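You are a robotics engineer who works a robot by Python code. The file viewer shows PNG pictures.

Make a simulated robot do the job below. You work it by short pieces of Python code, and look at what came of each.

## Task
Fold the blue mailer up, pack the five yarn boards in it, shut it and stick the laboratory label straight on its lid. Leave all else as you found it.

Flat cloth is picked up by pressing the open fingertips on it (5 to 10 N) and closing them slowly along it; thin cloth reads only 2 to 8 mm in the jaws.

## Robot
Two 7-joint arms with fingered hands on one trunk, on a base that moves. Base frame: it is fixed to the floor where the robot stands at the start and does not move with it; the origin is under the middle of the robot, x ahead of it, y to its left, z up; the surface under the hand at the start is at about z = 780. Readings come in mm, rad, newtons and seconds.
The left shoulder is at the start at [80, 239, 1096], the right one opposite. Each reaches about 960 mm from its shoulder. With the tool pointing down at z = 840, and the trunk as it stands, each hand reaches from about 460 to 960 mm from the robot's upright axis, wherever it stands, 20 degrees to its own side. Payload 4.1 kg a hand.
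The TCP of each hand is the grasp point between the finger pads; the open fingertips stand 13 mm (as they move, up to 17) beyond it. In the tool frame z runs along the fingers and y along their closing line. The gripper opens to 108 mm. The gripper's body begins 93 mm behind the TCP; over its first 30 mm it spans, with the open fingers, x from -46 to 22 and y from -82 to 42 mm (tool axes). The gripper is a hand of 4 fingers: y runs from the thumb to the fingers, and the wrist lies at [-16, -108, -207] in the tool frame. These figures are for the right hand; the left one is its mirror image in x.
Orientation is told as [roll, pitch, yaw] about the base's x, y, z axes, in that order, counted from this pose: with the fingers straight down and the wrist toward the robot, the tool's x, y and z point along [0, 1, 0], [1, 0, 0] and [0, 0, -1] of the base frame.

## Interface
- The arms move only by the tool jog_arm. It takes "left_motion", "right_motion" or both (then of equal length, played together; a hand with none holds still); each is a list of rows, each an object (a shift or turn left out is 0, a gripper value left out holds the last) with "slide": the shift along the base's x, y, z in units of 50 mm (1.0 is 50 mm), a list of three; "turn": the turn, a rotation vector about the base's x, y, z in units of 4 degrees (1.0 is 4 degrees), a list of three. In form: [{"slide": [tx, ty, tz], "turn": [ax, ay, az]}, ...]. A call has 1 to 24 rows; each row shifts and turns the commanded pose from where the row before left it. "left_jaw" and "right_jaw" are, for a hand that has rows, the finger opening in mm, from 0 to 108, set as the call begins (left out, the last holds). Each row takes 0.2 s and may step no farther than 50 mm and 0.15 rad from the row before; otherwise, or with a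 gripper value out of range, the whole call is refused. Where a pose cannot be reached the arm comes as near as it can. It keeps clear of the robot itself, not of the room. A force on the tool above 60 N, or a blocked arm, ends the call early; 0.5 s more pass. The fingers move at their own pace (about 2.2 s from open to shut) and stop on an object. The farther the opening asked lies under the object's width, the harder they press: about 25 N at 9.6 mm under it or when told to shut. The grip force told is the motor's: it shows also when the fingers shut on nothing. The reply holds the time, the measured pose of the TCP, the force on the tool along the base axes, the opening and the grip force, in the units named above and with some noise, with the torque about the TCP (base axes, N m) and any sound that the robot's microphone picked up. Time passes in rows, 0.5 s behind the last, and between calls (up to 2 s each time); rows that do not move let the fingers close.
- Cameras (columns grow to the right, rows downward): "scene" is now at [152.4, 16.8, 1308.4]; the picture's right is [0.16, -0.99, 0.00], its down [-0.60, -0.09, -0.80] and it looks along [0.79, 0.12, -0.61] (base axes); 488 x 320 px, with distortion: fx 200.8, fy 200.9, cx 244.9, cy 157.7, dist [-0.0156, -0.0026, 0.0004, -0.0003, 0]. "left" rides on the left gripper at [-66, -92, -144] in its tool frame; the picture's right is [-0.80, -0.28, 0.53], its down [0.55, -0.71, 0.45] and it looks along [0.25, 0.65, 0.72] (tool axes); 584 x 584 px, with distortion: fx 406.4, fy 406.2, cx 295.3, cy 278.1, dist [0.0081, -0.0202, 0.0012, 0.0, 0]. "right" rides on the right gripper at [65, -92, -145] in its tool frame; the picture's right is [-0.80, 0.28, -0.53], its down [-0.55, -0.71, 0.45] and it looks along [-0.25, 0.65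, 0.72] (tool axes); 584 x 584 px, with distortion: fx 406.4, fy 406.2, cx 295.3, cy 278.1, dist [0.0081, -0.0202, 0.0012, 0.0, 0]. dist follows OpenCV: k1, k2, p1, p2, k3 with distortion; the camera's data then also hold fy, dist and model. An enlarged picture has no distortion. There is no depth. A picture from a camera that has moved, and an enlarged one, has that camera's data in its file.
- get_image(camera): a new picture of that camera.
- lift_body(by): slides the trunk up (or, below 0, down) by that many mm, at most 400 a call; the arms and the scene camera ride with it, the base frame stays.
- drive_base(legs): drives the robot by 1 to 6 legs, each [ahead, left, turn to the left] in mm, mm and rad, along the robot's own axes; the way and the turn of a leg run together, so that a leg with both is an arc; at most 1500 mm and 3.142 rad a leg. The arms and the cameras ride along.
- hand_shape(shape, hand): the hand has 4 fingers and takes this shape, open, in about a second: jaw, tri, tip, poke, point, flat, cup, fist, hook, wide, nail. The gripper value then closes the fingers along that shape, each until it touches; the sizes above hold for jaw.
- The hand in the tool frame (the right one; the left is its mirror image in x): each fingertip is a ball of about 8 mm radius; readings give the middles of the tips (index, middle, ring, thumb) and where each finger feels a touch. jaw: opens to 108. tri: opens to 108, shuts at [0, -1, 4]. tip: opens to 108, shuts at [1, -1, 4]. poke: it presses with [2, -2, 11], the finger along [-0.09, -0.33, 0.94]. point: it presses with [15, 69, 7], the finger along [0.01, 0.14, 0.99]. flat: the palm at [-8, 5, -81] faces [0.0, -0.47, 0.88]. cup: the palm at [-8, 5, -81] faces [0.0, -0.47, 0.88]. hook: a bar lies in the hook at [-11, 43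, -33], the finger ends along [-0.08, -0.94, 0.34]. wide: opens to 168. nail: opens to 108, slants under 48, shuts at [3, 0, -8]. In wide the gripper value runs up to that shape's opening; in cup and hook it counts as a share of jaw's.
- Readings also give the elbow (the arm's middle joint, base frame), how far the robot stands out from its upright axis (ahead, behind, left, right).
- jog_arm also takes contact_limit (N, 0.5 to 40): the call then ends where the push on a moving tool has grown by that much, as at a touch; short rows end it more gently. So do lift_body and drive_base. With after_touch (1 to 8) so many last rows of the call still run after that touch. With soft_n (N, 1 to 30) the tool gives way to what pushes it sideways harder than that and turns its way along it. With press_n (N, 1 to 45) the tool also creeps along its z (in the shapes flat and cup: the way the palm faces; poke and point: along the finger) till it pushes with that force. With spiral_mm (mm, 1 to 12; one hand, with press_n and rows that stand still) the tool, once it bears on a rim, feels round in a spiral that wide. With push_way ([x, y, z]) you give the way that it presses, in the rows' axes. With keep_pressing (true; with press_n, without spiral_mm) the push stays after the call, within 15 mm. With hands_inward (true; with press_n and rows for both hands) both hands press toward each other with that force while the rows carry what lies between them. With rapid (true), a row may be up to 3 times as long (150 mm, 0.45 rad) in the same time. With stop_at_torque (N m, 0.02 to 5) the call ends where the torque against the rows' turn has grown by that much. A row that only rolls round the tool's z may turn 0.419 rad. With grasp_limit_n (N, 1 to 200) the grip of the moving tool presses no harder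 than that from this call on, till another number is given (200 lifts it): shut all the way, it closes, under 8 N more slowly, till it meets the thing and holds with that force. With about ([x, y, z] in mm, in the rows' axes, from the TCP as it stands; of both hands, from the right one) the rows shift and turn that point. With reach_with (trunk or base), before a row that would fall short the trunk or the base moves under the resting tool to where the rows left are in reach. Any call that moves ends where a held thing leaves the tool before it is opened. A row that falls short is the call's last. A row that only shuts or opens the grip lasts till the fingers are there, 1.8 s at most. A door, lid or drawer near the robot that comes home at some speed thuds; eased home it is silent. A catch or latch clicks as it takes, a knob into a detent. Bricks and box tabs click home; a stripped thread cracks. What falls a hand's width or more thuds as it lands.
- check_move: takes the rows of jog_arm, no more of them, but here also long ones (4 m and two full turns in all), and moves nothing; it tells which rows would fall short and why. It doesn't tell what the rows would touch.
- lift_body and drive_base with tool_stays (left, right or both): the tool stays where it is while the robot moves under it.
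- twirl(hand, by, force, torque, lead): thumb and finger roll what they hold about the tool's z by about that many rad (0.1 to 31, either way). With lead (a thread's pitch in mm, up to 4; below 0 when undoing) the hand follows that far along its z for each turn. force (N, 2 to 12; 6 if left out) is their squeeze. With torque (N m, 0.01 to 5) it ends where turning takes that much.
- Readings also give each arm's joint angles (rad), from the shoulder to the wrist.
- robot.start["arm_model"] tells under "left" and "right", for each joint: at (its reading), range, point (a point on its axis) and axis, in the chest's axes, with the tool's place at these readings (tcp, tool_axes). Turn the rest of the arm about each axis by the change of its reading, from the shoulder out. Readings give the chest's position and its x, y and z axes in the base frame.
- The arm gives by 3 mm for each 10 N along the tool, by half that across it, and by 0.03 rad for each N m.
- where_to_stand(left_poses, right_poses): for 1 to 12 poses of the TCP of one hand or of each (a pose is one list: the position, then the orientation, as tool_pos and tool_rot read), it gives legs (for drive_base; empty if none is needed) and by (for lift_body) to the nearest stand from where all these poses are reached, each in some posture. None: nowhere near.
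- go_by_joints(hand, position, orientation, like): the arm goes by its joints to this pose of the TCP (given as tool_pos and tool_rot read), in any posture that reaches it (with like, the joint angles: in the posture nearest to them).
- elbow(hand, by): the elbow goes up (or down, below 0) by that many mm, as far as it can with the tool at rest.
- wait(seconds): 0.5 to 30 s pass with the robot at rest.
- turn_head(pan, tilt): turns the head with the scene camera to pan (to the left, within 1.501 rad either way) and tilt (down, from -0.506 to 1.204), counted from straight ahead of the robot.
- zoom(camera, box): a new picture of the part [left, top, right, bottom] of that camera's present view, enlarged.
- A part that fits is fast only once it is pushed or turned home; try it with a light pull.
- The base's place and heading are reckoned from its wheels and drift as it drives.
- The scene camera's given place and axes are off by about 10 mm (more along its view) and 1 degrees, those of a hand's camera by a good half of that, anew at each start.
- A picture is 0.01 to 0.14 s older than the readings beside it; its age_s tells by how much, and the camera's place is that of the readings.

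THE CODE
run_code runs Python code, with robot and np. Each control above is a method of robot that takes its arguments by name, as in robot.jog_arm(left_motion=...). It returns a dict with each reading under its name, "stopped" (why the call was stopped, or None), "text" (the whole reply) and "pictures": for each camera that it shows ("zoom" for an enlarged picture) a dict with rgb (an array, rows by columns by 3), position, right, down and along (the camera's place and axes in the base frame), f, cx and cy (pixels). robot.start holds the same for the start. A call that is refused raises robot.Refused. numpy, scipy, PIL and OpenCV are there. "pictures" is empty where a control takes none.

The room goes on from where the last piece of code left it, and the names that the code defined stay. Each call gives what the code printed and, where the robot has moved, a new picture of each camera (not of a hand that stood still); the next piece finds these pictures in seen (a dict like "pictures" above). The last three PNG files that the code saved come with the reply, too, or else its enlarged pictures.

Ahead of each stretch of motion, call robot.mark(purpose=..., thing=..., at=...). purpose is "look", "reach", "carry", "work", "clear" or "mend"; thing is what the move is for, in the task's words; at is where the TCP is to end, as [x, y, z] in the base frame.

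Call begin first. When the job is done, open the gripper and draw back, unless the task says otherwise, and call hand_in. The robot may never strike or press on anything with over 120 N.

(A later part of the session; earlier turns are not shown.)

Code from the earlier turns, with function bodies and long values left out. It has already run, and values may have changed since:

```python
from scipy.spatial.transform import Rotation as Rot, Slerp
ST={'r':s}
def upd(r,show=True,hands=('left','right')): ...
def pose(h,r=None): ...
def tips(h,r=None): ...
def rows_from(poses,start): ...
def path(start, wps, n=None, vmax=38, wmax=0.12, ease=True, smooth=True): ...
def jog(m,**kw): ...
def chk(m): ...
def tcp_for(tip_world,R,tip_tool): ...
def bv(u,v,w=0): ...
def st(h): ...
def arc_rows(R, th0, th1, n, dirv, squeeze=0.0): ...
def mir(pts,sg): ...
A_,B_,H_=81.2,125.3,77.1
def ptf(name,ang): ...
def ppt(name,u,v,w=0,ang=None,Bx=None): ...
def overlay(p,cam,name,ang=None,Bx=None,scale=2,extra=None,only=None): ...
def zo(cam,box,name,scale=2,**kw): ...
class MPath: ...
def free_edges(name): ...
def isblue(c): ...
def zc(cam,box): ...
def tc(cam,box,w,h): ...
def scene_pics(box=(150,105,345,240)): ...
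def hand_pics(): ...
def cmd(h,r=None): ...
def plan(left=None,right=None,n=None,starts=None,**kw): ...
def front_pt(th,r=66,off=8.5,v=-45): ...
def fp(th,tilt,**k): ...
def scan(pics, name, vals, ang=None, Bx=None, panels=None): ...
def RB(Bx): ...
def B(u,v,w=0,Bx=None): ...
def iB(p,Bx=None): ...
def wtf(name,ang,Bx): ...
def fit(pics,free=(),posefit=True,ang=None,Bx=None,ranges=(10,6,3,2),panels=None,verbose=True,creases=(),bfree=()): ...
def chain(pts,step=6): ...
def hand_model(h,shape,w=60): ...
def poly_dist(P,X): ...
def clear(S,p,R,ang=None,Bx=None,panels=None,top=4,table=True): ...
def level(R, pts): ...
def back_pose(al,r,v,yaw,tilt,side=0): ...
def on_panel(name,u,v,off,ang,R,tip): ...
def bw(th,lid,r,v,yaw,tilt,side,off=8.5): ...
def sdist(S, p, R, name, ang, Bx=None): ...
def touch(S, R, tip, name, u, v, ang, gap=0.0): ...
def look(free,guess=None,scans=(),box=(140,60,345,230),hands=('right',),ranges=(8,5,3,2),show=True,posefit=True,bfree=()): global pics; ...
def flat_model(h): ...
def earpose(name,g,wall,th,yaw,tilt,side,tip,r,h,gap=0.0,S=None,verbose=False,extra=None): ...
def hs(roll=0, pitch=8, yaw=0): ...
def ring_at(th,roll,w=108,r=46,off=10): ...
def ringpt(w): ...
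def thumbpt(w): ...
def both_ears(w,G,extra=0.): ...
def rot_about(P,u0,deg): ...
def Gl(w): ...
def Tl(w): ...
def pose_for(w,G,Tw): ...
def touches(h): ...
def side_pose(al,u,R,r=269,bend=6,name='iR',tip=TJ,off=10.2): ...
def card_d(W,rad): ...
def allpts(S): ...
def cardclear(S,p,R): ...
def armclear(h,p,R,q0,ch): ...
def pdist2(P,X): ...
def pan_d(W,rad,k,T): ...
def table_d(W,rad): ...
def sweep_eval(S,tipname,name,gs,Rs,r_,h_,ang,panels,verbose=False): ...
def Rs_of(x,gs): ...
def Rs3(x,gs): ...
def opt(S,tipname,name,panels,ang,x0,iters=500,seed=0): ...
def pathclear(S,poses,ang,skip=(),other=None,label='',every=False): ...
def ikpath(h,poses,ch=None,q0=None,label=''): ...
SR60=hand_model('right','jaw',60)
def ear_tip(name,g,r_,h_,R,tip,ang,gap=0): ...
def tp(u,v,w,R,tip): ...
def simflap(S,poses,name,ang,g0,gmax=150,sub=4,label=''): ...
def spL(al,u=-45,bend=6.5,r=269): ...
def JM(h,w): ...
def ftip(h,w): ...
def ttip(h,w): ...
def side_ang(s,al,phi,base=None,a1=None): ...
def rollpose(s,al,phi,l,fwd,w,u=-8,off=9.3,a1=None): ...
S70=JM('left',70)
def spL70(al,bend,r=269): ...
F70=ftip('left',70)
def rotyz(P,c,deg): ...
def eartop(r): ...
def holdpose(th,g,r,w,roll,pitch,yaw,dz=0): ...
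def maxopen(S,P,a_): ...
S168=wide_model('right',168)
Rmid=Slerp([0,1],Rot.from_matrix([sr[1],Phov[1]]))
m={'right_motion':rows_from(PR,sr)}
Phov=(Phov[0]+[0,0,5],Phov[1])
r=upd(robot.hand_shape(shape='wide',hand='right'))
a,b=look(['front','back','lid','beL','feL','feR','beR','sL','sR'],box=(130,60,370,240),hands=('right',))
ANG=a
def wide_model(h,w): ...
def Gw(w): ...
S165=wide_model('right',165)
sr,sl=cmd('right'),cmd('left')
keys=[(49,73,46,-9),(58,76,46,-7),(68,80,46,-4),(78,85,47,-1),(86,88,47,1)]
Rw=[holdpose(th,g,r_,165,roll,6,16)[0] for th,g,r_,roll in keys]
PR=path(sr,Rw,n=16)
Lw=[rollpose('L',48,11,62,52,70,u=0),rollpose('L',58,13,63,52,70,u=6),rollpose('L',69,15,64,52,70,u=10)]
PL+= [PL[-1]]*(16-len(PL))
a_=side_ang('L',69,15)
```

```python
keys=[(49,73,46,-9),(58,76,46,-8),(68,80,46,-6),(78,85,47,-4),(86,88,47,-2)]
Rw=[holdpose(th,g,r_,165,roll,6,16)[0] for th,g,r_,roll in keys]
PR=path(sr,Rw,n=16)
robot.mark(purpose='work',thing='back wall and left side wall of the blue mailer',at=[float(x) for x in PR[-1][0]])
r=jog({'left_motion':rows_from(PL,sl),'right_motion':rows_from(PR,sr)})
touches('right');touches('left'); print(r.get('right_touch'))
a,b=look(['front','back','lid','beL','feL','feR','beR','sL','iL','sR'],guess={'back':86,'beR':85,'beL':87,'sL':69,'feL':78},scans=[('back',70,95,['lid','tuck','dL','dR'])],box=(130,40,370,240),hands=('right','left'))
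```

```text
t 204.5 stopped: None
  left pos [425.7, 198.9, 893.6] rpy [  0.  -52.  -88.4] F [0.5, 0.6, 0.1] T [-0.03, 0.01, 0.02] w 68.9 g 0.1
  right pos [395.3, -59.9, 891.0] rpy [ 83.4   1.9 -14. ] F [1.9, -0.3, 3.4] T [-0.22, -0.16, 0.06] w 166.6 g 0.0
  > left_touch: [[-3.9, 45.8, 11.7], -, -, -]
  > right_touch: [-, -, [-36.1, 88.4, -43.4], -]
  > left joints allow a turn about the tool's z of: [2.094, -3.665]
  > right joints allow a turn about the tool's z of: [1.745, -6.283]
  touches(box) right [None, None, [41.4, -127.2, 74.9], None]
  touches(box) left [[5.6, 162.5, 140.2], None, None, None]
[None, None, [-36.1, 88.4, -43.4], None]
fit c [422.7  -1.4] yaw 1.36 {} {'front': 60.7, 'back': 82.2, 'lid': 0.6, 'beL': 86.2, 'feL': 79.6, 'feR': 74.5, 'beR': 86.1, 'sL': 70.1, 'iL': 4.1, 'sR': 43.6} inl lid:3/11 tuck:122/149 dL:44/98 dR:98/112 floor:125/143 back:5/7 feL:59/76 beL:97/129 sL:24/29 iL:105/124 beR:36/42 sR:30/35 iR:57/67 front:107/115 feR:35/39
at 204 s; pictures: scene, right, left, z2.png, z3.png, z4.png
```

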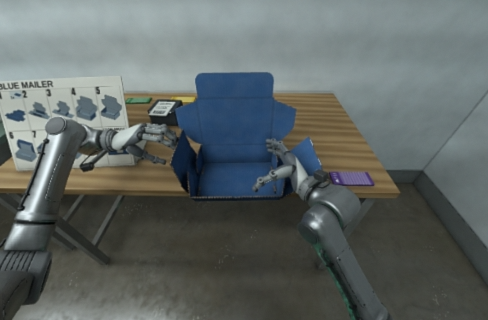

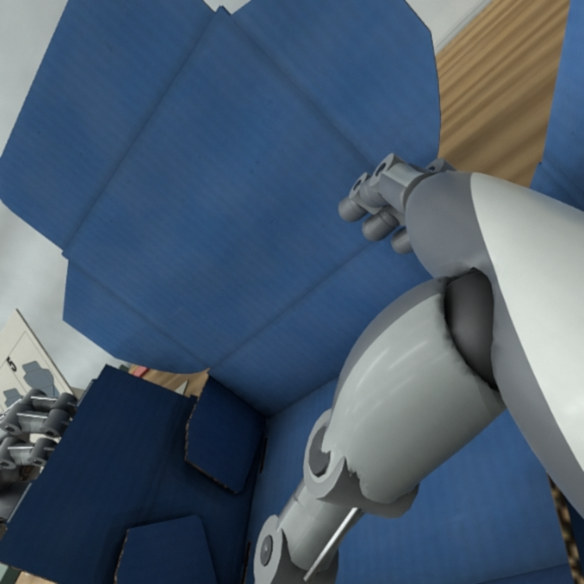

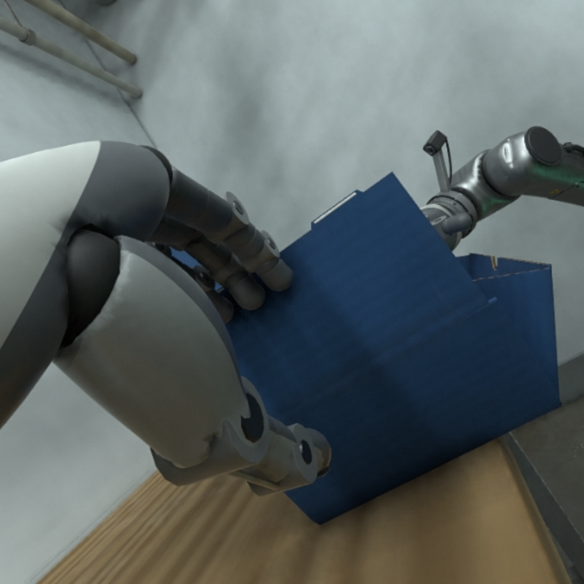

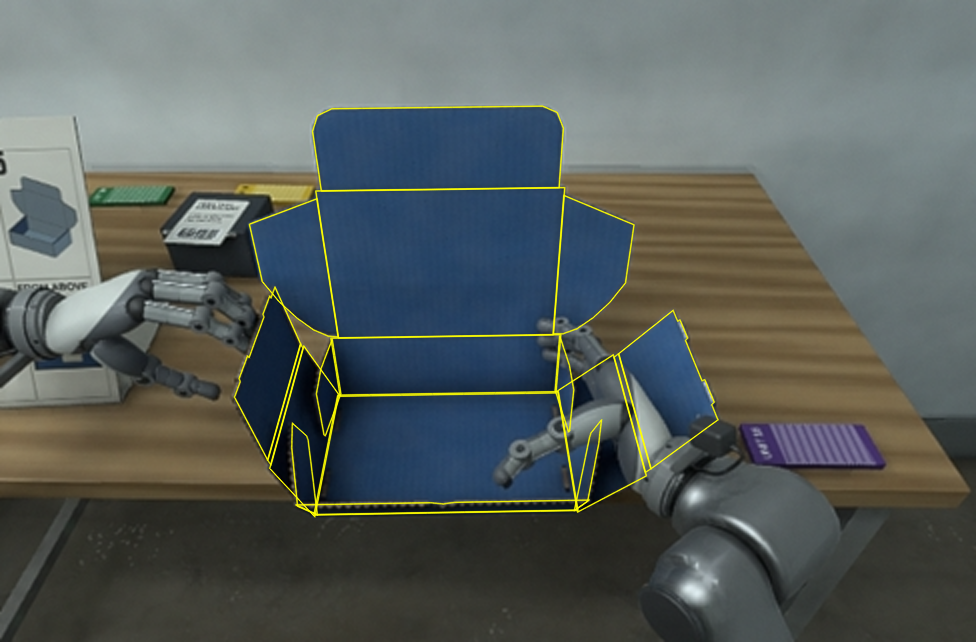

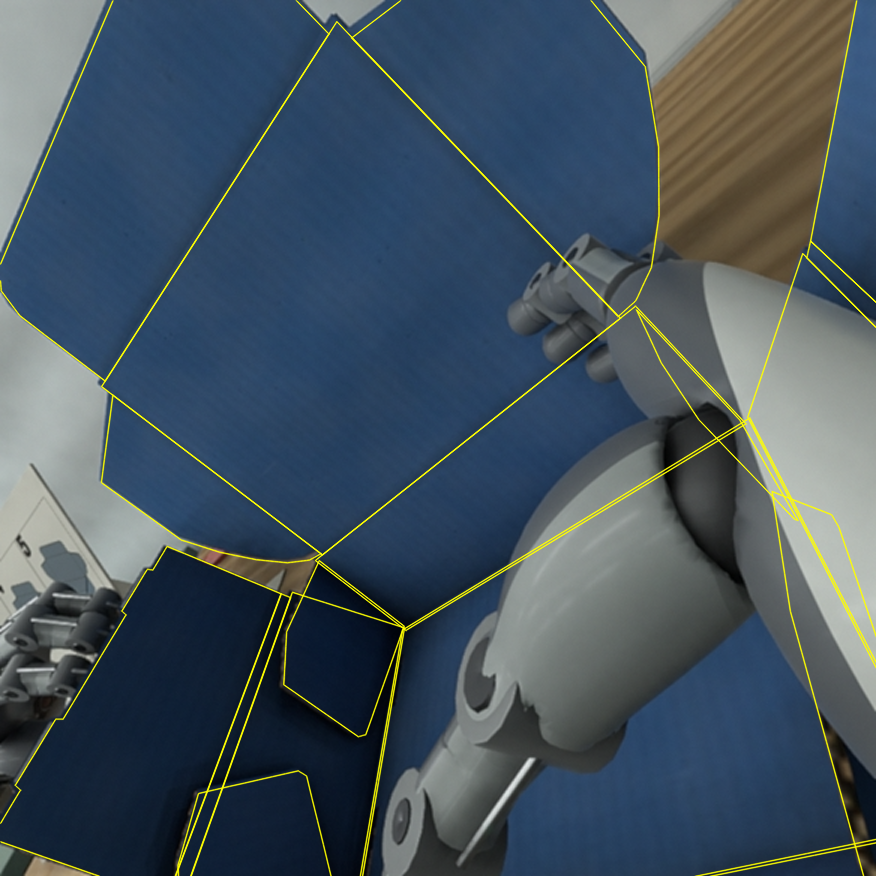

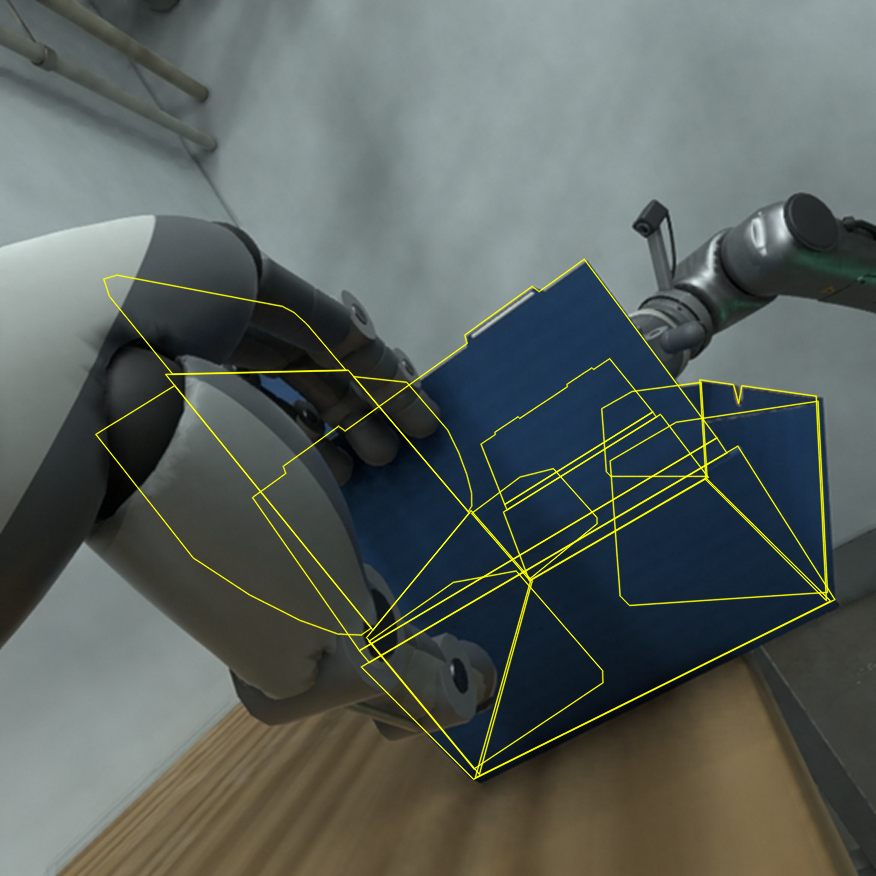

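```python
BOX=b; ANG=a
Gn=np.array(ST['r']['right_touch'][2]); dG=Gn-Gw(165); print('dG',dG)
pr,Rr=pose('right'); C0=iB(pr+Rr@Gn); print(C0,iB(tips('right')).round(0))
C1=rot_about(C0,81.2,-7.8); print(C1); C1[1]+=2.5
def hp(C,w,roll,pitch,yaw):
    R=hs(roll,pitch,-yaw); return tcp_for(B(*C),R,Gw(w)+dG),R
for w,roll,yaw,fr,fe in [(165,-2,16,61,74),(165,4,14,61,74),(165,8,13,61,74),(165,8,16,61,74),(150,9,15,70,76),(135,10,17,80,80),(125,11,18,88,84),(120,11,18,88,84),(125,11,14,88,84)]:
    P=hp(C1,w,roll,6,yaw); a_=dict(ANG); a_.update(back=90,beR=88,front=fr,feR=fe); S=wide_model('right',w)
    pathclear(S,[P],a_,skip=('beR','sR','rR','iR'),every=True,label='w%d roll%d yaw%d thumb%s sR<=%.0f'%(w,roll,yaw,iB(P[0]+P[1]@S['thumb'][-1,:3]).round(0),maxopen(S,P,a_)))
```

```text
dG [ 0.6   4.41 -2.11]
[  42.92 -126.57   74.91] [[  55. -100.  116.]
 [  55. -102.   99.]
 [  52. -107.   81.]
 [-120.  -51.  103.]]
[  32.97 -126.57   69.01]
w165 roll-2 yaw16 thumb[-129.  -46.   98.] sR<=44 0 [386. -57. 886.] [(-6.6, 'palm', 'feR'), (25.2, 'thumb', 'front'), (27.3, 'index', 'lid')]
w165 roll4 yaw14 thumb[-135.  -53.   79.] sR<=41 0 [380. -60. 876.] [(-2.7, 'palm', 'feR'), (12.3, 'thumb', 'front'), (31.4, 'ring', 'back')]
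w165 roll8 yaw13 thumb[-137.  -57.   67.] sR<=37 0 [377. -61. 870.] [(-2.0, 'ring', 'feR'), (3.6, 'thumb', 'front'), (32.4, 'ring', 'back')]
w165 roll8 yaw16 thumb[-133.  -49.   67.] sR<=40 0 [381. -57. 870.] [(-5.2, 'ring', 'feR'), (3.6, 'thumb', 'front'), (31.3, 'ring', 'back')]
w150 roll9 yaw15 thumb[-123.  -55.   67.] sR<=35 0 [382. -66. 870.] [(-2.3, 'thumb', 'feR'), (-2.3, 'thumb', 'front'), (33.8, 'ring', 'back')]
w135 roll10 yaw17 thumb[-109.  -53.   67.] sR<=34 0 [387. -70. 870.] [(-4.7, 'thumb', 'front'), (-3.1, 'thumb', 'feR'), (35.1, 'ring', 'back')]
w125 roll11 yaw18 thumb[-99. -53.  67.] sR<=33 0 [391. -73. 870.] [(-2.9, 'thumb', 'front'), (-1.4, 'thumb', 'feR'), (36.2, 'ring', 'back')]
w120 roll11 yaw18 thumb[-95. -55.  68.] sR<=32 0 [392. -75. 870.] [(-3.0, 'thumb', 'front'), (-1.0, 'thumb', 'feR'), (36.9, 'ring', 'back')]
w125 roll11 yaw14 thumb[-104.  -63.   67.] sR<=29 0 [387. -78. 870.] [(0.6, 'thumb', 'front'), (1.9, 'thumb', 'feR'), (37.9, 'ring', 'back')]
at 204 s; pictures: none, as the robot has not moved
```

```python
Cm=rot_about(C0,81.2,-5.5); Cm[1]+=1.5
PR=path((pr,Rr),[hp(Cm,165,2,6,14),hp(C1,165,8,6,13)],n=8)
robot.mark(purpose='work',thing='back and front walls of the blue mailer',at=[float(x) for x in PR[-1][0]])
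r=jog({'right_motion':rows_from(PR,(pr,Rr))})
touches('right');touches('left'); print(r.get('right_touch'),iB(tips('right')).round(0))
a,b=look(['front','back','lid','beL','feL','feR','beR','sL','iL','sR'],guess={'back':89,'beR':88,'beL':87},scans=[('front',50,85,['front','feL'])],box=(130,40,370,240),hands=('right','left'))
```

```text
t 206.4 stopped: None
  left pos [425.6, 198.9, 893.7] rpy [  0.  -52.  -88.5] F [-0.2, 0.4, -0.4] T [-0.02, 0.02, -0.02] w 69.3 g 0.1
  right pos [376.9, -62.1, 873.5] rpy [ 84.3  -8.  -11.2] F [-0.2, -0.8, 2.5] T [-0.14, -0.15, -0.04] w 166.6 g 0.0
  > left_touch: [[-4.2, 45.9, 12.1], -, -, -]
  > right_touch: [-, -, [-36.1, 87.0, -43.8], -]
  > right joints allow a turn about the tool's z of: [1.92, -6.283]
  touches(box) right [None, None, [31.0, -125.3, 72.0], None]
  touches(box) left [[3.6, 162.4, 140.1], None, None, None]
[None, None, [-36.1, 87.0, -43.8], None] [[  36.  -97.  114.]
 [  39.  -99.   97.]
 [  40. -105.   78.]
 [-137.  -58.   70.]]
fit c [421.6  -1. ] yaw 1.21 {} {'front': 60.1, 'back': 89.4, 'lid': 0.1, 'beL': 88.9, 'feL': 79.8, 'feR': 77.7, 'beR': 87.7, 'sL': 70.3, 'iL': 4.1, 'sR': 43.4} inl lid:3/9 tuck:109/147 dL:51/87 dR:87/122 floor:117/152 back:7/9 feL:62/89 beL:93/140 sL:28/30 iL:87/123 feR:66/71 beR:54/75 sR:29/32 iR:75/80 front:86/99
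at 206 s; pictures: scene, right, z2.png, z3.png, z4.png
```

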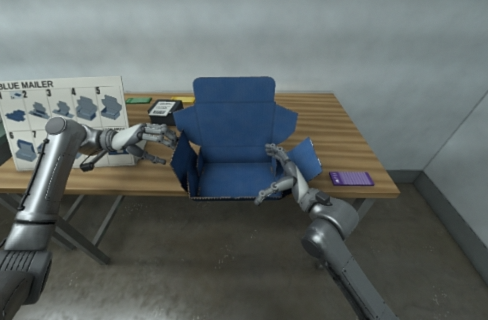

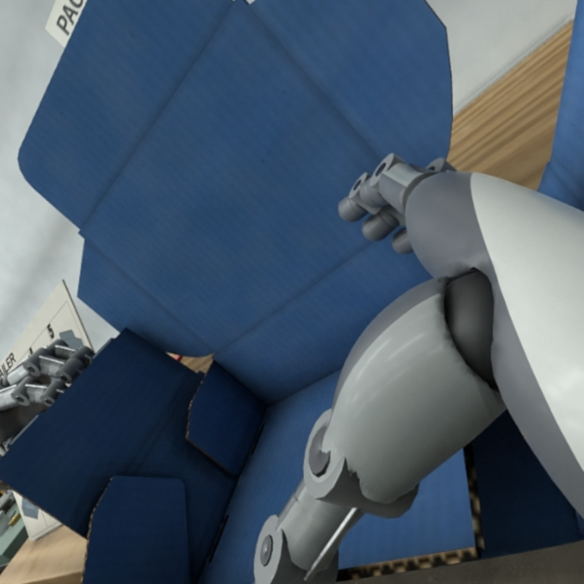

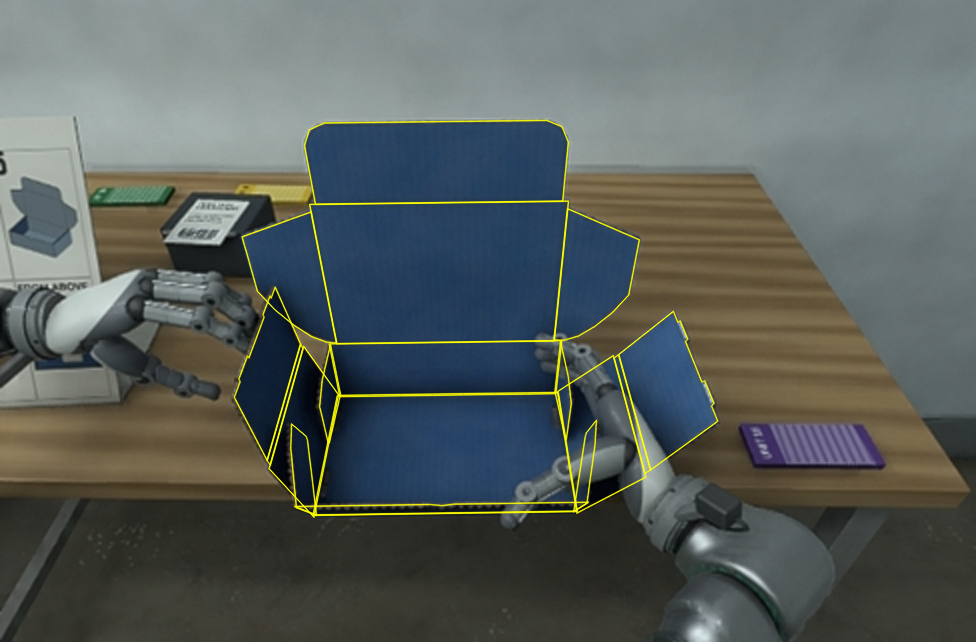

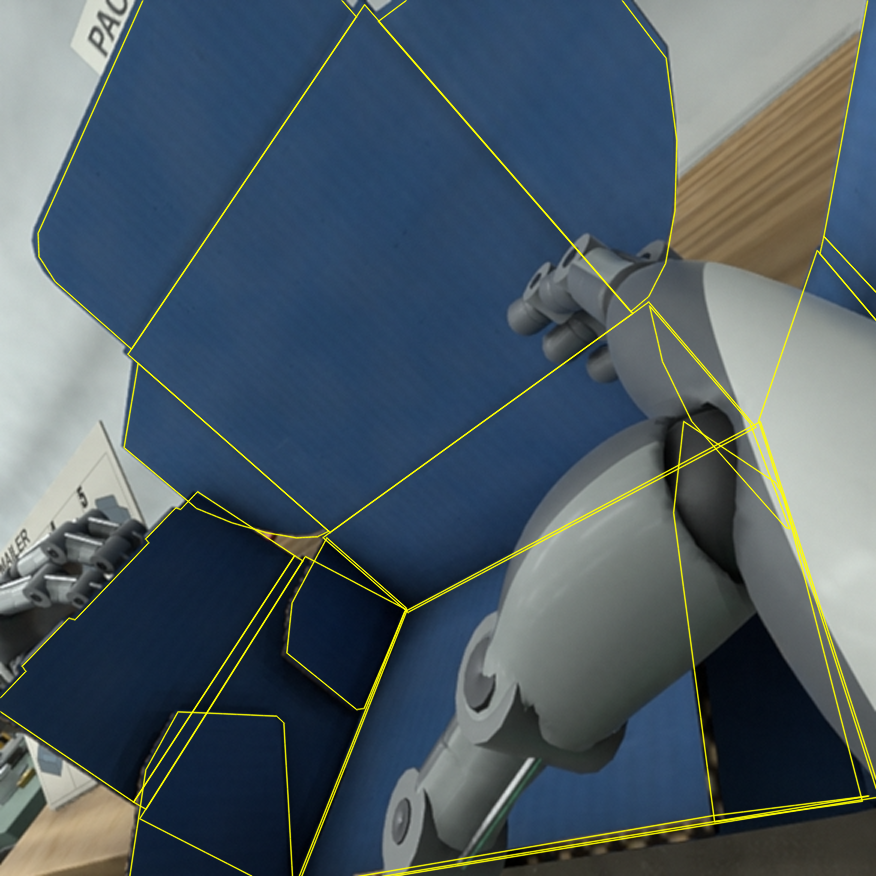

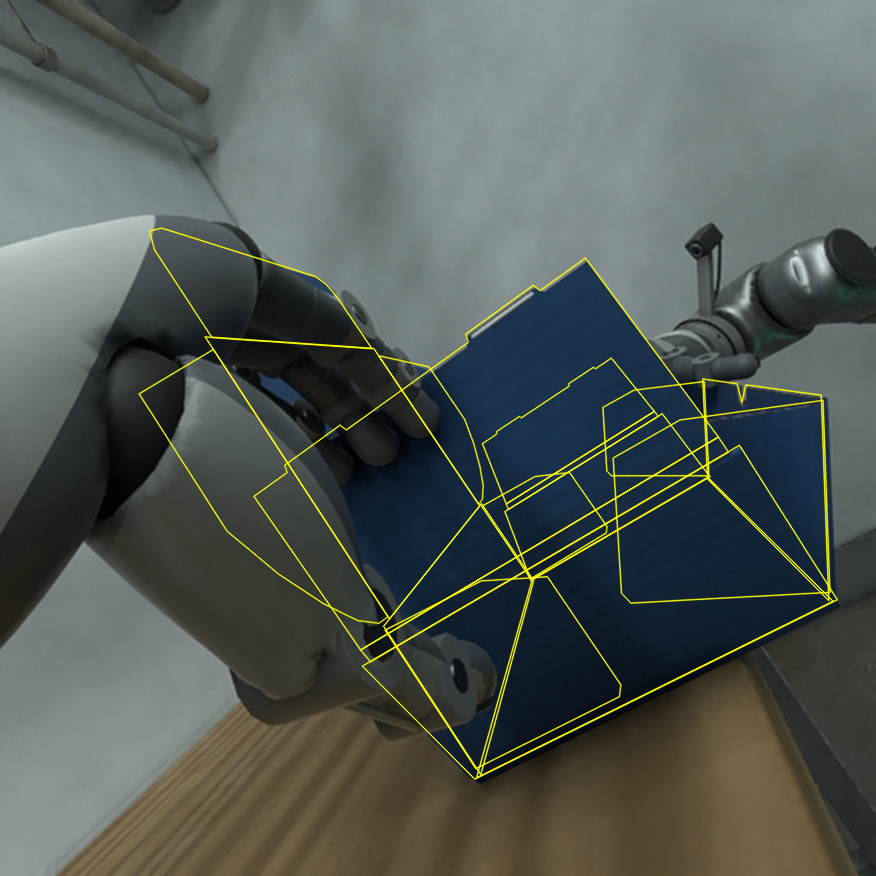

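```python
BOX=b; ANG=a
pr,Rr=pose('right'); Gn=np.array(ST['r']['right_touch'][2]); C0=iB(pr+Rr@Gn); print(C0)
def dGw(w): return (Gn-Gw(165))*np.clip((w-108)/57,0,1)+np.array([0,0,-2.5])*(1-np.clip((w-108)/57,0,1))
def hp(C,w,roll,pitch,yaw):
    R=hs(roll,pitch,-yaw); return tcp_for(B(*C),R,Gw(w)+dGw(w)),R
def frontangle(S,P):
    A=allpts(S); W=A[:,:3]@P[1].T+P[0]; a_=dict(ANG)
    for th in np.arange(55,110,0.5):
        a_['front']=th; T=wtf('front',a_,BOX); d=pan_d(W,A[:,3]-1,'front',T); L=(W-T[1])@T[0]
        inside=(L[:,2]>0)&(np.abs(L[:,0])<158)&(np.abs(L[:,1])<122)&(np.concatenate([[k]*len(v) for k,v in S.items()])=='thumb')
        if d.min()>0 and not inside.any(): j=d.argmin(); return th,iB(W[j]).round(0),A[j].round(0)
C2=np.array([35,C0[1]+1,C0[2]-0.7])
for w,roll,yaw in [(135,11,16),(125,12,18),(122,13,18),(118,13,18),(122,13,22),(118,15,18),(114,14,14)]:
    P=hp(C2,w,roll,6,yaw); S=wide_model('right',w); a_=dict(ANG); a_.update(front=87,feR=84)
    print(w,roll,yaw,'thumb',iB(P[0]+P[1]@S['thumb'][-1,:3]).round(0),frontangle(S,P),'sR<=',maxopen(S,P,a_))
```

```text
[  32.33 -125.62   72.05]
135 11 16 thumb [-105.  -57.   67.] (np.float64(89.5), array([ -93., -131.,   89.]), array([ -0., -41., -75.,  19.])) sR<= 32.44720505306021
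125 12 18 thumb [-94. -55.  67.] (np.float64(92.5), array([ -89., -131.,   89.]), array([ -0., -40., -75.,  19.])) sR<= 32.44720505306021
122 13 18 thumb [-91. -56.  66.] (np.float64(94.0), array([ -90., -126.,   85.]), array([ -0., -44., -69.,  17.])) sR<= 30.44720505306021
118 13 18 thumb [-88. -57.  67.] (np.float64(94.5), array([ -88., -128.,   86.]), array([ -0., -44., -69.,  17.])) sR<= 30.44720505306021
122 13 22 thumb [-86. -47.  66.] (np.float64(96.5), array([ -88., -124.,   87.]), array([ -0., -40., -74.,  19.])) sR<= 34.44720505306021
118 15 18 thumb [-88. -58.  62.] (np.float64(96.0), array([ -89., -128.,   82.]), array([ -0., -44., -69.,  17.])) sR<= 28.44720505306021
114 14 14 thumb [-88. -67.  66.] (np.float64(92.5), array([ -89., -131.,   83.]), array([ -0., -47., -63.,  16.])) sR<= 25.44720505306021
at 206 s; pictures: none, as the robot has not moved
```

```python
Pt=hp(C2,128,11.5,6,18); print(iB(Pt[0]+Pt[1]@wide_model('right',128)['thumb'][-1,:3]),Pt[0]-pr)
PR=path((pr,Rr),[Pt],n=4,ease=False)
robot.mark(purpose='work',thing='front wall of the blue mailer',at=[float(x) for x in Pt[0]])
r=jog({'right_motion':rows_from(PR,(pr,Rr))},right_jaw=128)
touches('right');touches('left'); print(r.get('right_touch'),iB(tips('right')).round(0))
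a,b=look(['front','back','lid','beL','feL','feR','beR','sL','iL','sR'],guess={'front':85,'feL':88,'feR':84},scans=[('front',65,95,['front','feL'])],box=(130,40,370,240),hands=('right','left'))
```

```text
[-96.55 -53.8   67.92] [ 16.92 -10.02  -1.66]
t 207.7 stopped: None
  left pos [425.6, 198.9, 893.7] rpy [  0.  -52.  -88.3] F [-0.1, 0.6, 1.0] T [-0.01, 0.01, 0.01] w 69.2 g 0.0
  right pos [394.0, -69.8, 869.7] rpy [ 83.8 -11.2 -15.4] F [-1.2, -1.0, 0.8] T [-0.01, 0.0, 0.06] w 135.1 g 6.9
  > left_touch: [[-12.3, 44.9, 13.0], -, -, -]
  > right_touch: [-, -, [-32.2, 36.8, -68.3], [-9.0, -67.6, -2.4]]
  > right joints allow a turn about the tool's z of: [2.094, -6.283]
  touches(box) right [None, None, [-10.2, -148.3, 70.4], [-92.0, -53.0, 65.7]]
  touches(box) left [[-3.8, 161.8, 138.8], None, None, None]
[None, None, [-32.2, 36.8, -68.3], [-9.0, -67.6, -2.4]] [[  34.  -88.  109.]
 [  41.  -92.   92.]
 [  40.  -96.   74.]
 [-100.  -53.   64.]]
fit c [419.7  -4.3] yaw 1.29 {} {'front': 86.4, 'back': 93.7, 'lid': -14.1, 'beL': 85.0, 'feL': 86.2, 'feR': 90.9, 'beR': 89.5, 'sL': 72.6, 'iL': -2.0, 'sR': 44.3} inl tuck:2/4 dL:1/4 floor:29/38 feL:18/44 beL:29/76 sL:3/7 iL:18/46 back:3/4 feR:18/38 beR:11/39 dR:4/4 iR:16/23 front:39/60
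at 208 s; pictures: scene, right, z2.png, z3.png, z4.png
```

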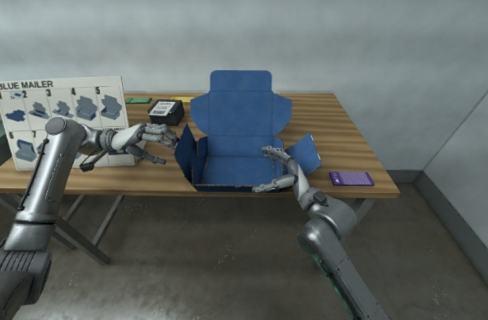

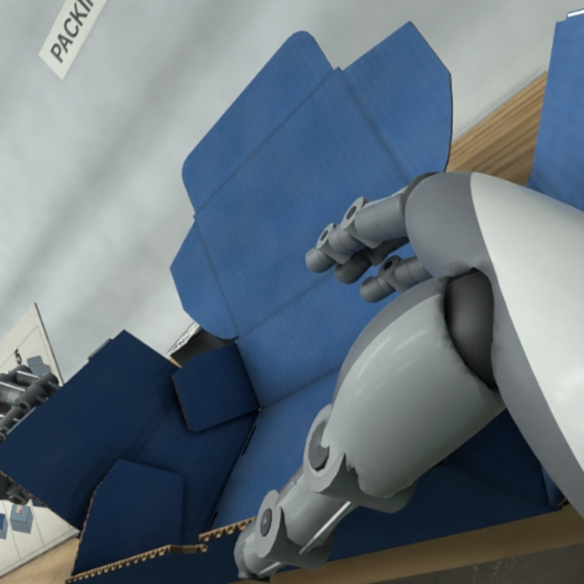

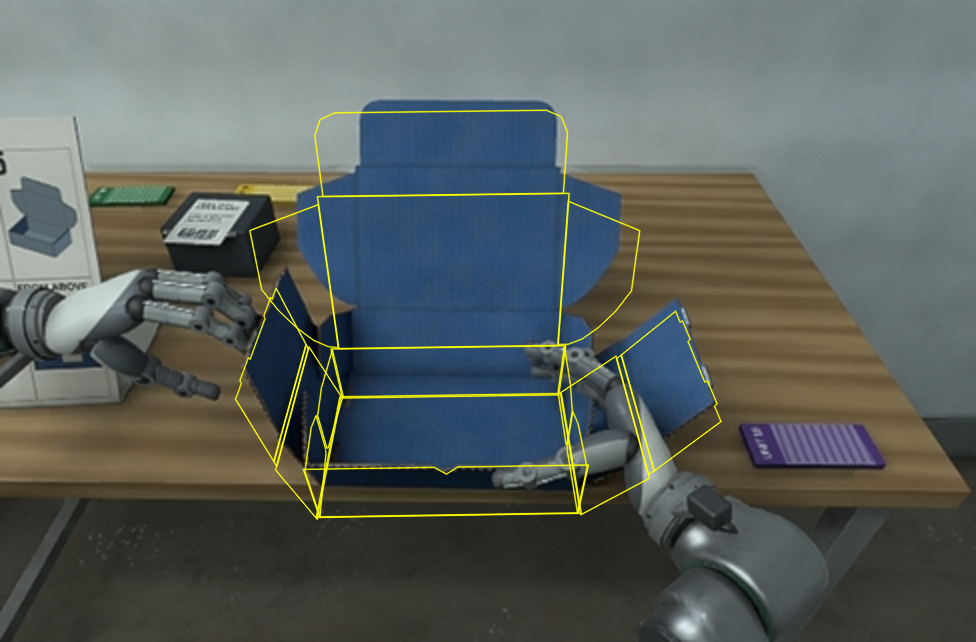

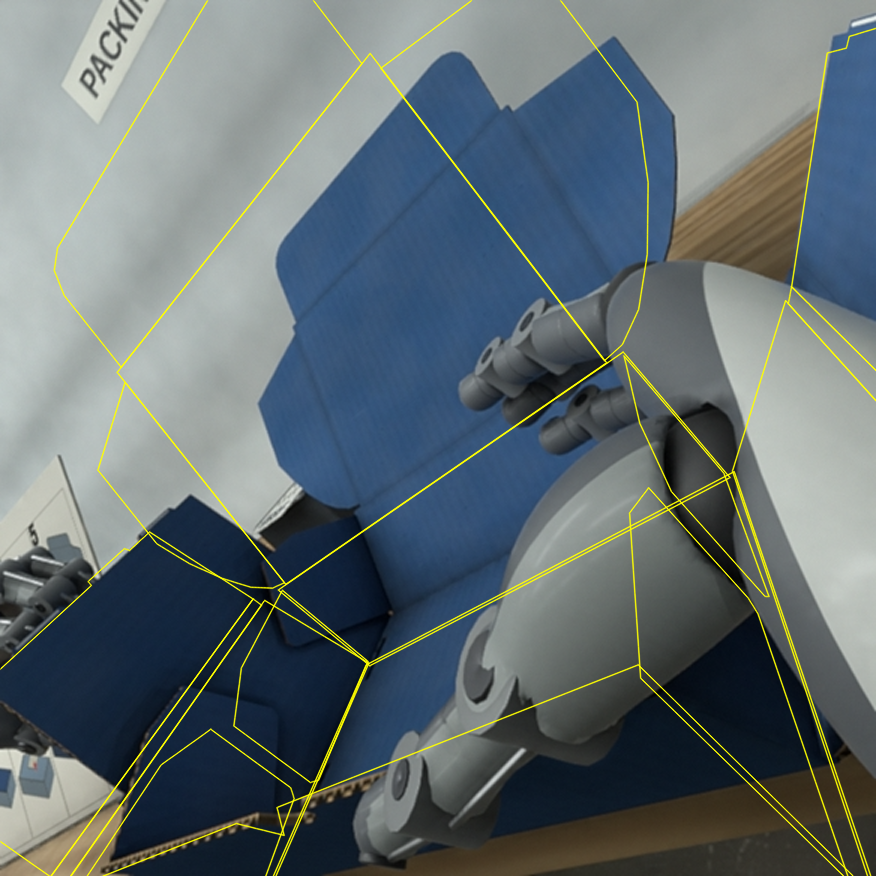

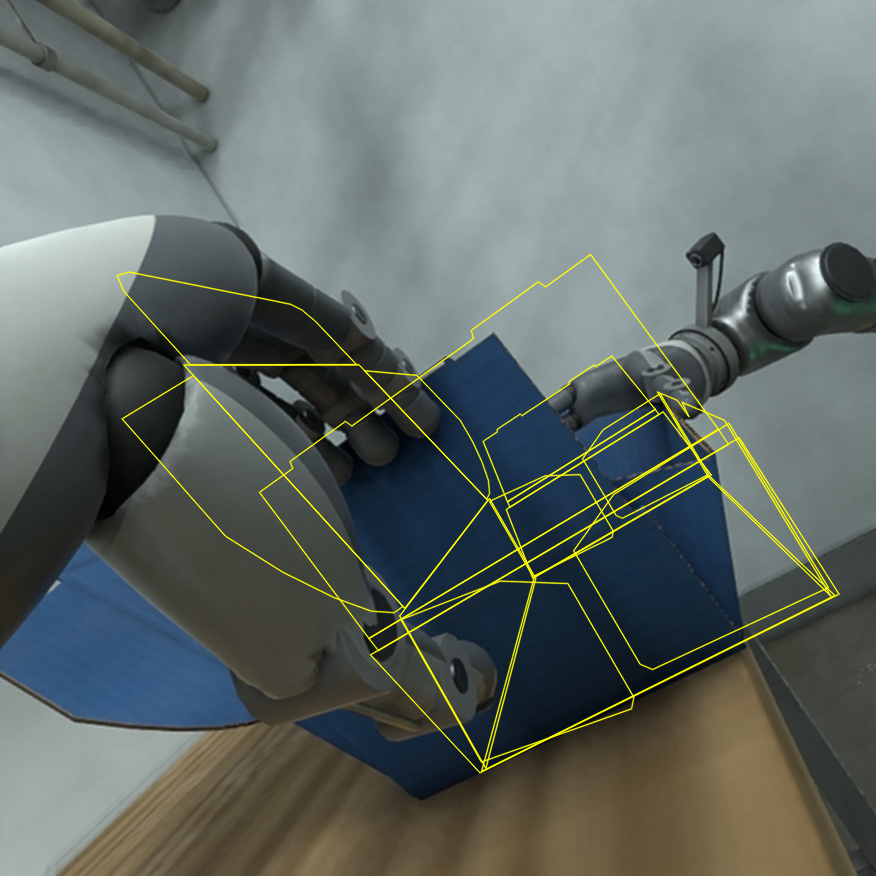

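```python
B0=dict(BOX); best=None
pics=scene_pics((130,40,370,240))+[zc(h,[0,0,583,583]) for h in ('right','left')]
BOX=dict(B0); BOX['c']=B0['c']+[36,0]
a0=dict(ANG); a0.update(back=57,lid=0,front=62,beR=60,beL=78,sL=70)
a,b=fit(pics,free=['back'],ang=a0,Bx=BOX,ranges=(14,8,4),panels=['lid','tuck','dL','dR','iR','iL','sL'])
BOX=b
for nm,lo,hi,pn in (('front',50,80,['front']),('beR',20,100,['beR']),('beL',60,100,['beL']),('feL',60,100,['feL']),('feR',40,120,['feR'])): a[nm]=scan(pics,nm,np.arange(lo,hi,1.5),ang=a,panels=pn)
ANG=a
a,b=look(['front','back','lid','beL','feL','feR','beR','sL','iL','sR'],box=(130,40,370,240),hands=('right','left'))
BOX=b;ANG=a
touches('right');touches('left'); print(iB(tips('right')).round(0),iB(tips('left')).round(0))
```

```text
fit c [452.6  -6. ] yaw -1.29 {} {'back': 55.3} inl lid:8/13 tuck:135/177 dL:98/144 dR:103/130 iL:32/125 sL:18/31 iR:73/87
fit c [452.7  -6.8] yaw -1.13 {} {'front': 65.5, 'back': 54.8, 'lid': 0.6, 'beL': 76.2, 'feL': 80.4, 'feR': 80.0, 'beR': 73.1, 'sL': 68.1, 'iL': 4.5, 'sR': 43.7} inl lid:10/13 tuck:141/177 dL:105/145 dR:110/126 floor:91/107 back:11/13 feL:57/80 beL:76/113 sL:20/34 iL:94/123 feR:44/59 beR:36/38 sR:32/33 iR:86/88 front:73/88
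  touches(box) right [None, None, [-35.4, -143.4, 70.4], [-120.9, -51.6, 65.7]]
  touches(box) left [[-41.6, 166.6, 138.8], None, None, None]
[[   7.  -81.  109.]
 [  13.  -86.   92.]
 [  12.  -89.   74.]
 [-129.  -51.   64.]] [[-39. 175. 142.]
 [-19. 177. 143.]
 [ -2. 179. 145.]
 [-27. 231.  76.]]
at 208 s; pictures: z2.png, z3.png, z4.png
```

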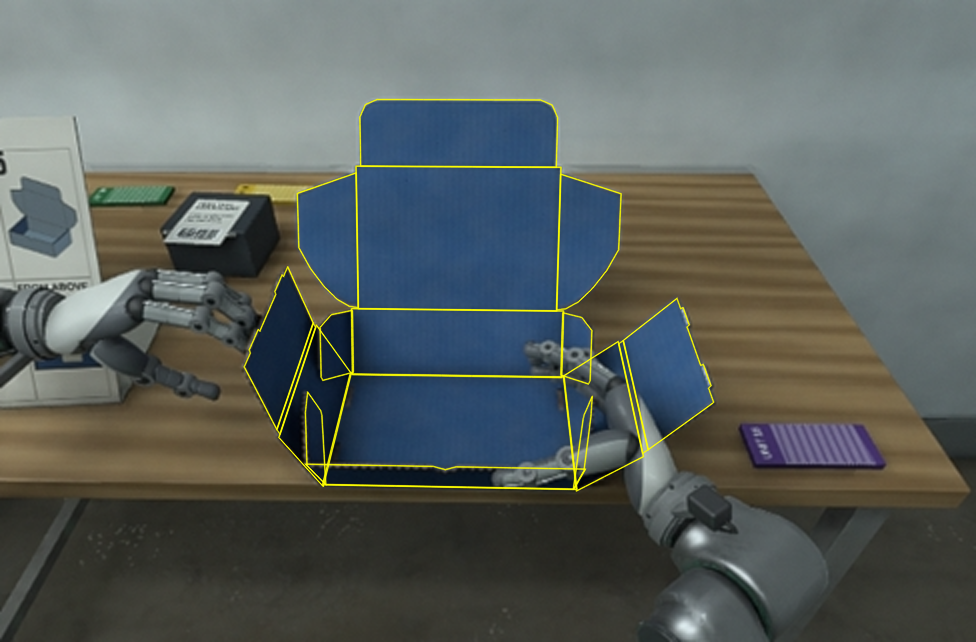

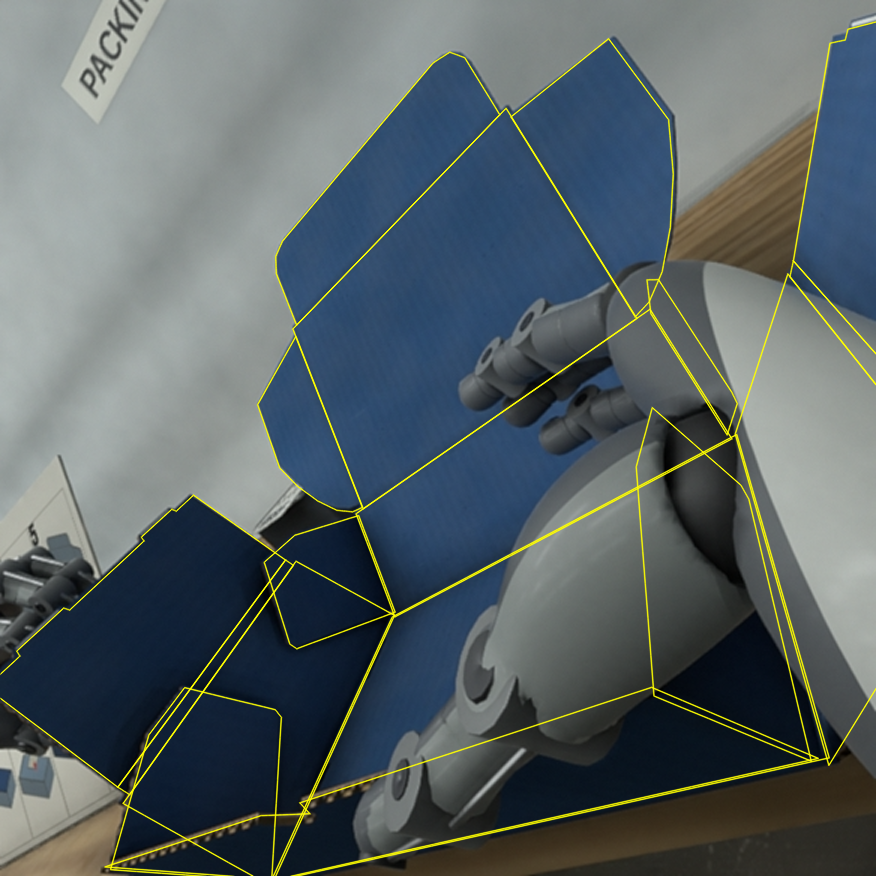

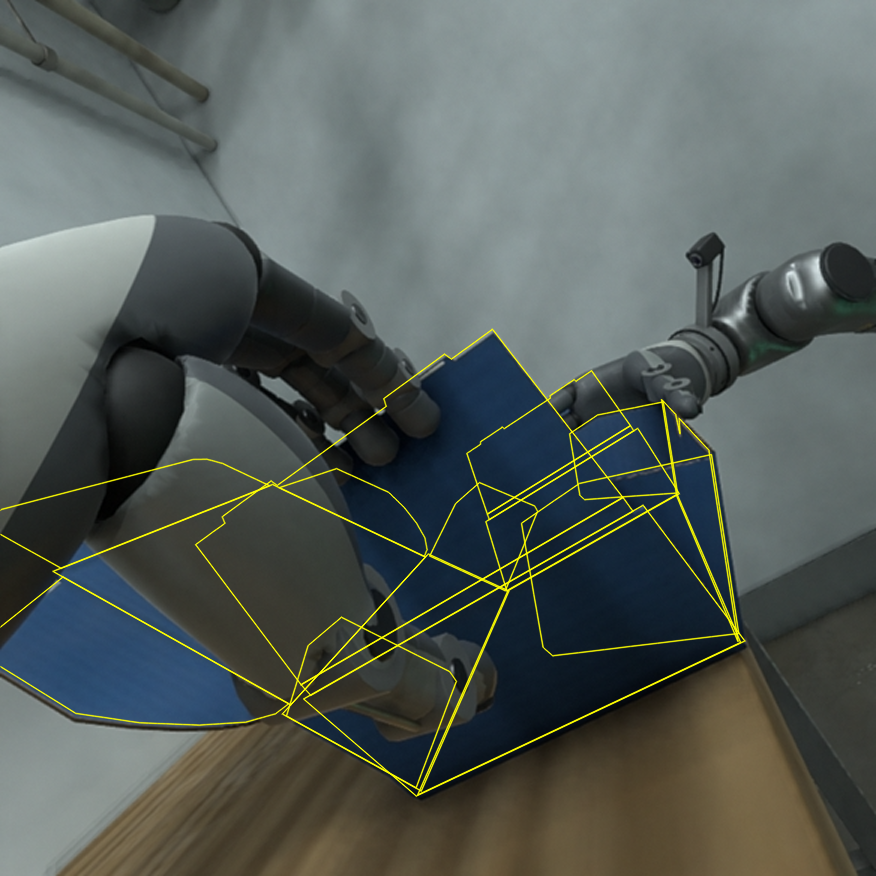

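```python
ANG.update(front=61,feR=74)
GW=np.array([-36.1,87.5,-43.6])
def hq(th,g,r_,roll,pitch,yaw,dz=0,G=GW):
    a_=dict(ANG); a_.update(back=th,beR=g); R=hs(roll,pitch,-yaw)
    return tcp_for(ppt('beR',A_+eartop(r_),-122.5-r_,-1.1,a_)+[0,0,dz],R,G),R
sr,sl=cmd('right'),cmd('left')
Phov=hq(55,73,43,-7,6,15,dz=14)
R1=hs(6,6,-16); Rw=[(sr[0]+[-2,0,16],R1),(sr[0]+[18,0,46],hs(-2,6,-15)),Phov]
PR=path(sr,Rw,n=10)
S165=wide_model('right',165)
pathclear(S165,PR,ANG,label='R')
PL=path(sl,[rollpose('L',64,14,63,52,70,u=0)],n=10)
print(PL[-1][0]-sl[0]); pathclear(S70,PL[-1:],side_ang('L',64,14),every=True); ikpath('left',PL); ikpath('right',PR)
robot.mark(purpose='mend',thing='back-right ear of the blue mailer',at=[float(x) for x in Phov[0]])
r=jog({'left_motion':rows_from(PL,sl),'right_motion':rows_from(PR,sr)},right_jaw=168)
touches('right');touches('left')
a,b=look(['front','back','lid','beL','feL','feR','beR','sL','iL','sR'],guess={'sL':64},box=(130,40,370,240),hands=('right','left'))
```

```text
R [(0, -3.7, 'palm', 'iR'), (1, 1.0, 'ring', 'feR'), (2, 2.4, 'ring', 'feR'), (3, 11.1, 'ring', 'feR'), (4, 16.6, 'palm', 'iR'), (5, 17.6, 'palm', 'iR'), (6, 14.0, 'ring', 'beR'), (7, 9.4, 'ring', 'beR'), (8, 7.5, 'palm', 'iR'), (9, 3.8, 'palm', 'iR')]
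[31.36  8.25 -8.45]
 0 [457. 207. 885.] [(2.1, 'middle', 'iL'), (53.1, 'palm', 'card'), (56.7, 'index', 'rL')]
 left end q [ 0.56  0.66  0.09  1.4   2.18 -1.61 -1.11] worst margin,idx,err (np.float64(0.4), 9, np.float64(0.0)) forearm-card 47
 right end q [ 0.29  0.25 -0.38  2.15  0.37 -0.86  1.67] worst margin,idx,err (np.float64(0.22), 4, np.float64(0.0)) forearm-card 610
t 210.8 stopped: None
  left pos [456.3, 208.5, 884.5] rpy [  0.1 -52.1 -90.5] F [0.5, 0.8, -0.7] T [-0.05, 0.01, 0.0] w 69.0 g 0.0
  right pos [473.6, -74.6, 919.9] rpy [ 83.9   7.2 -17. ] F [-0.2, -0.5, 0.4] T [0.0, 0.01, -0.01] w 166.3 g 0.1
  > left joints allow a turn about the tool's z of: [1.92, -4.538]
  > right joints allow a turn about the tool's z of: [1.745, -6.283]
  touches(box) right []
  touches(box) left []
fit c [455.   -8.1] yaw -0.69 {} {'front': 68.0, 'back': 54.2, 'lid': 0.9, 'beL': 73.0, 'feL': 79.3, 'feR': 99.8, 'beR': 72.9, 'sL': 63.4, 'iL': 5.0, 'sR': 43.6} inl lid:9/12 tuck:102/177 dL:108/140 dR:80/102 floor:78/89 back:10/14 feL:40/48 beL:81/115 sL:18/30 iL:87/109 feR:20/39 beR:60/62 sR:32/37 iR:26/30 front:102/119
at 211 s; pictures: scene, right, left, z2.png, z3.png, z4.png
```

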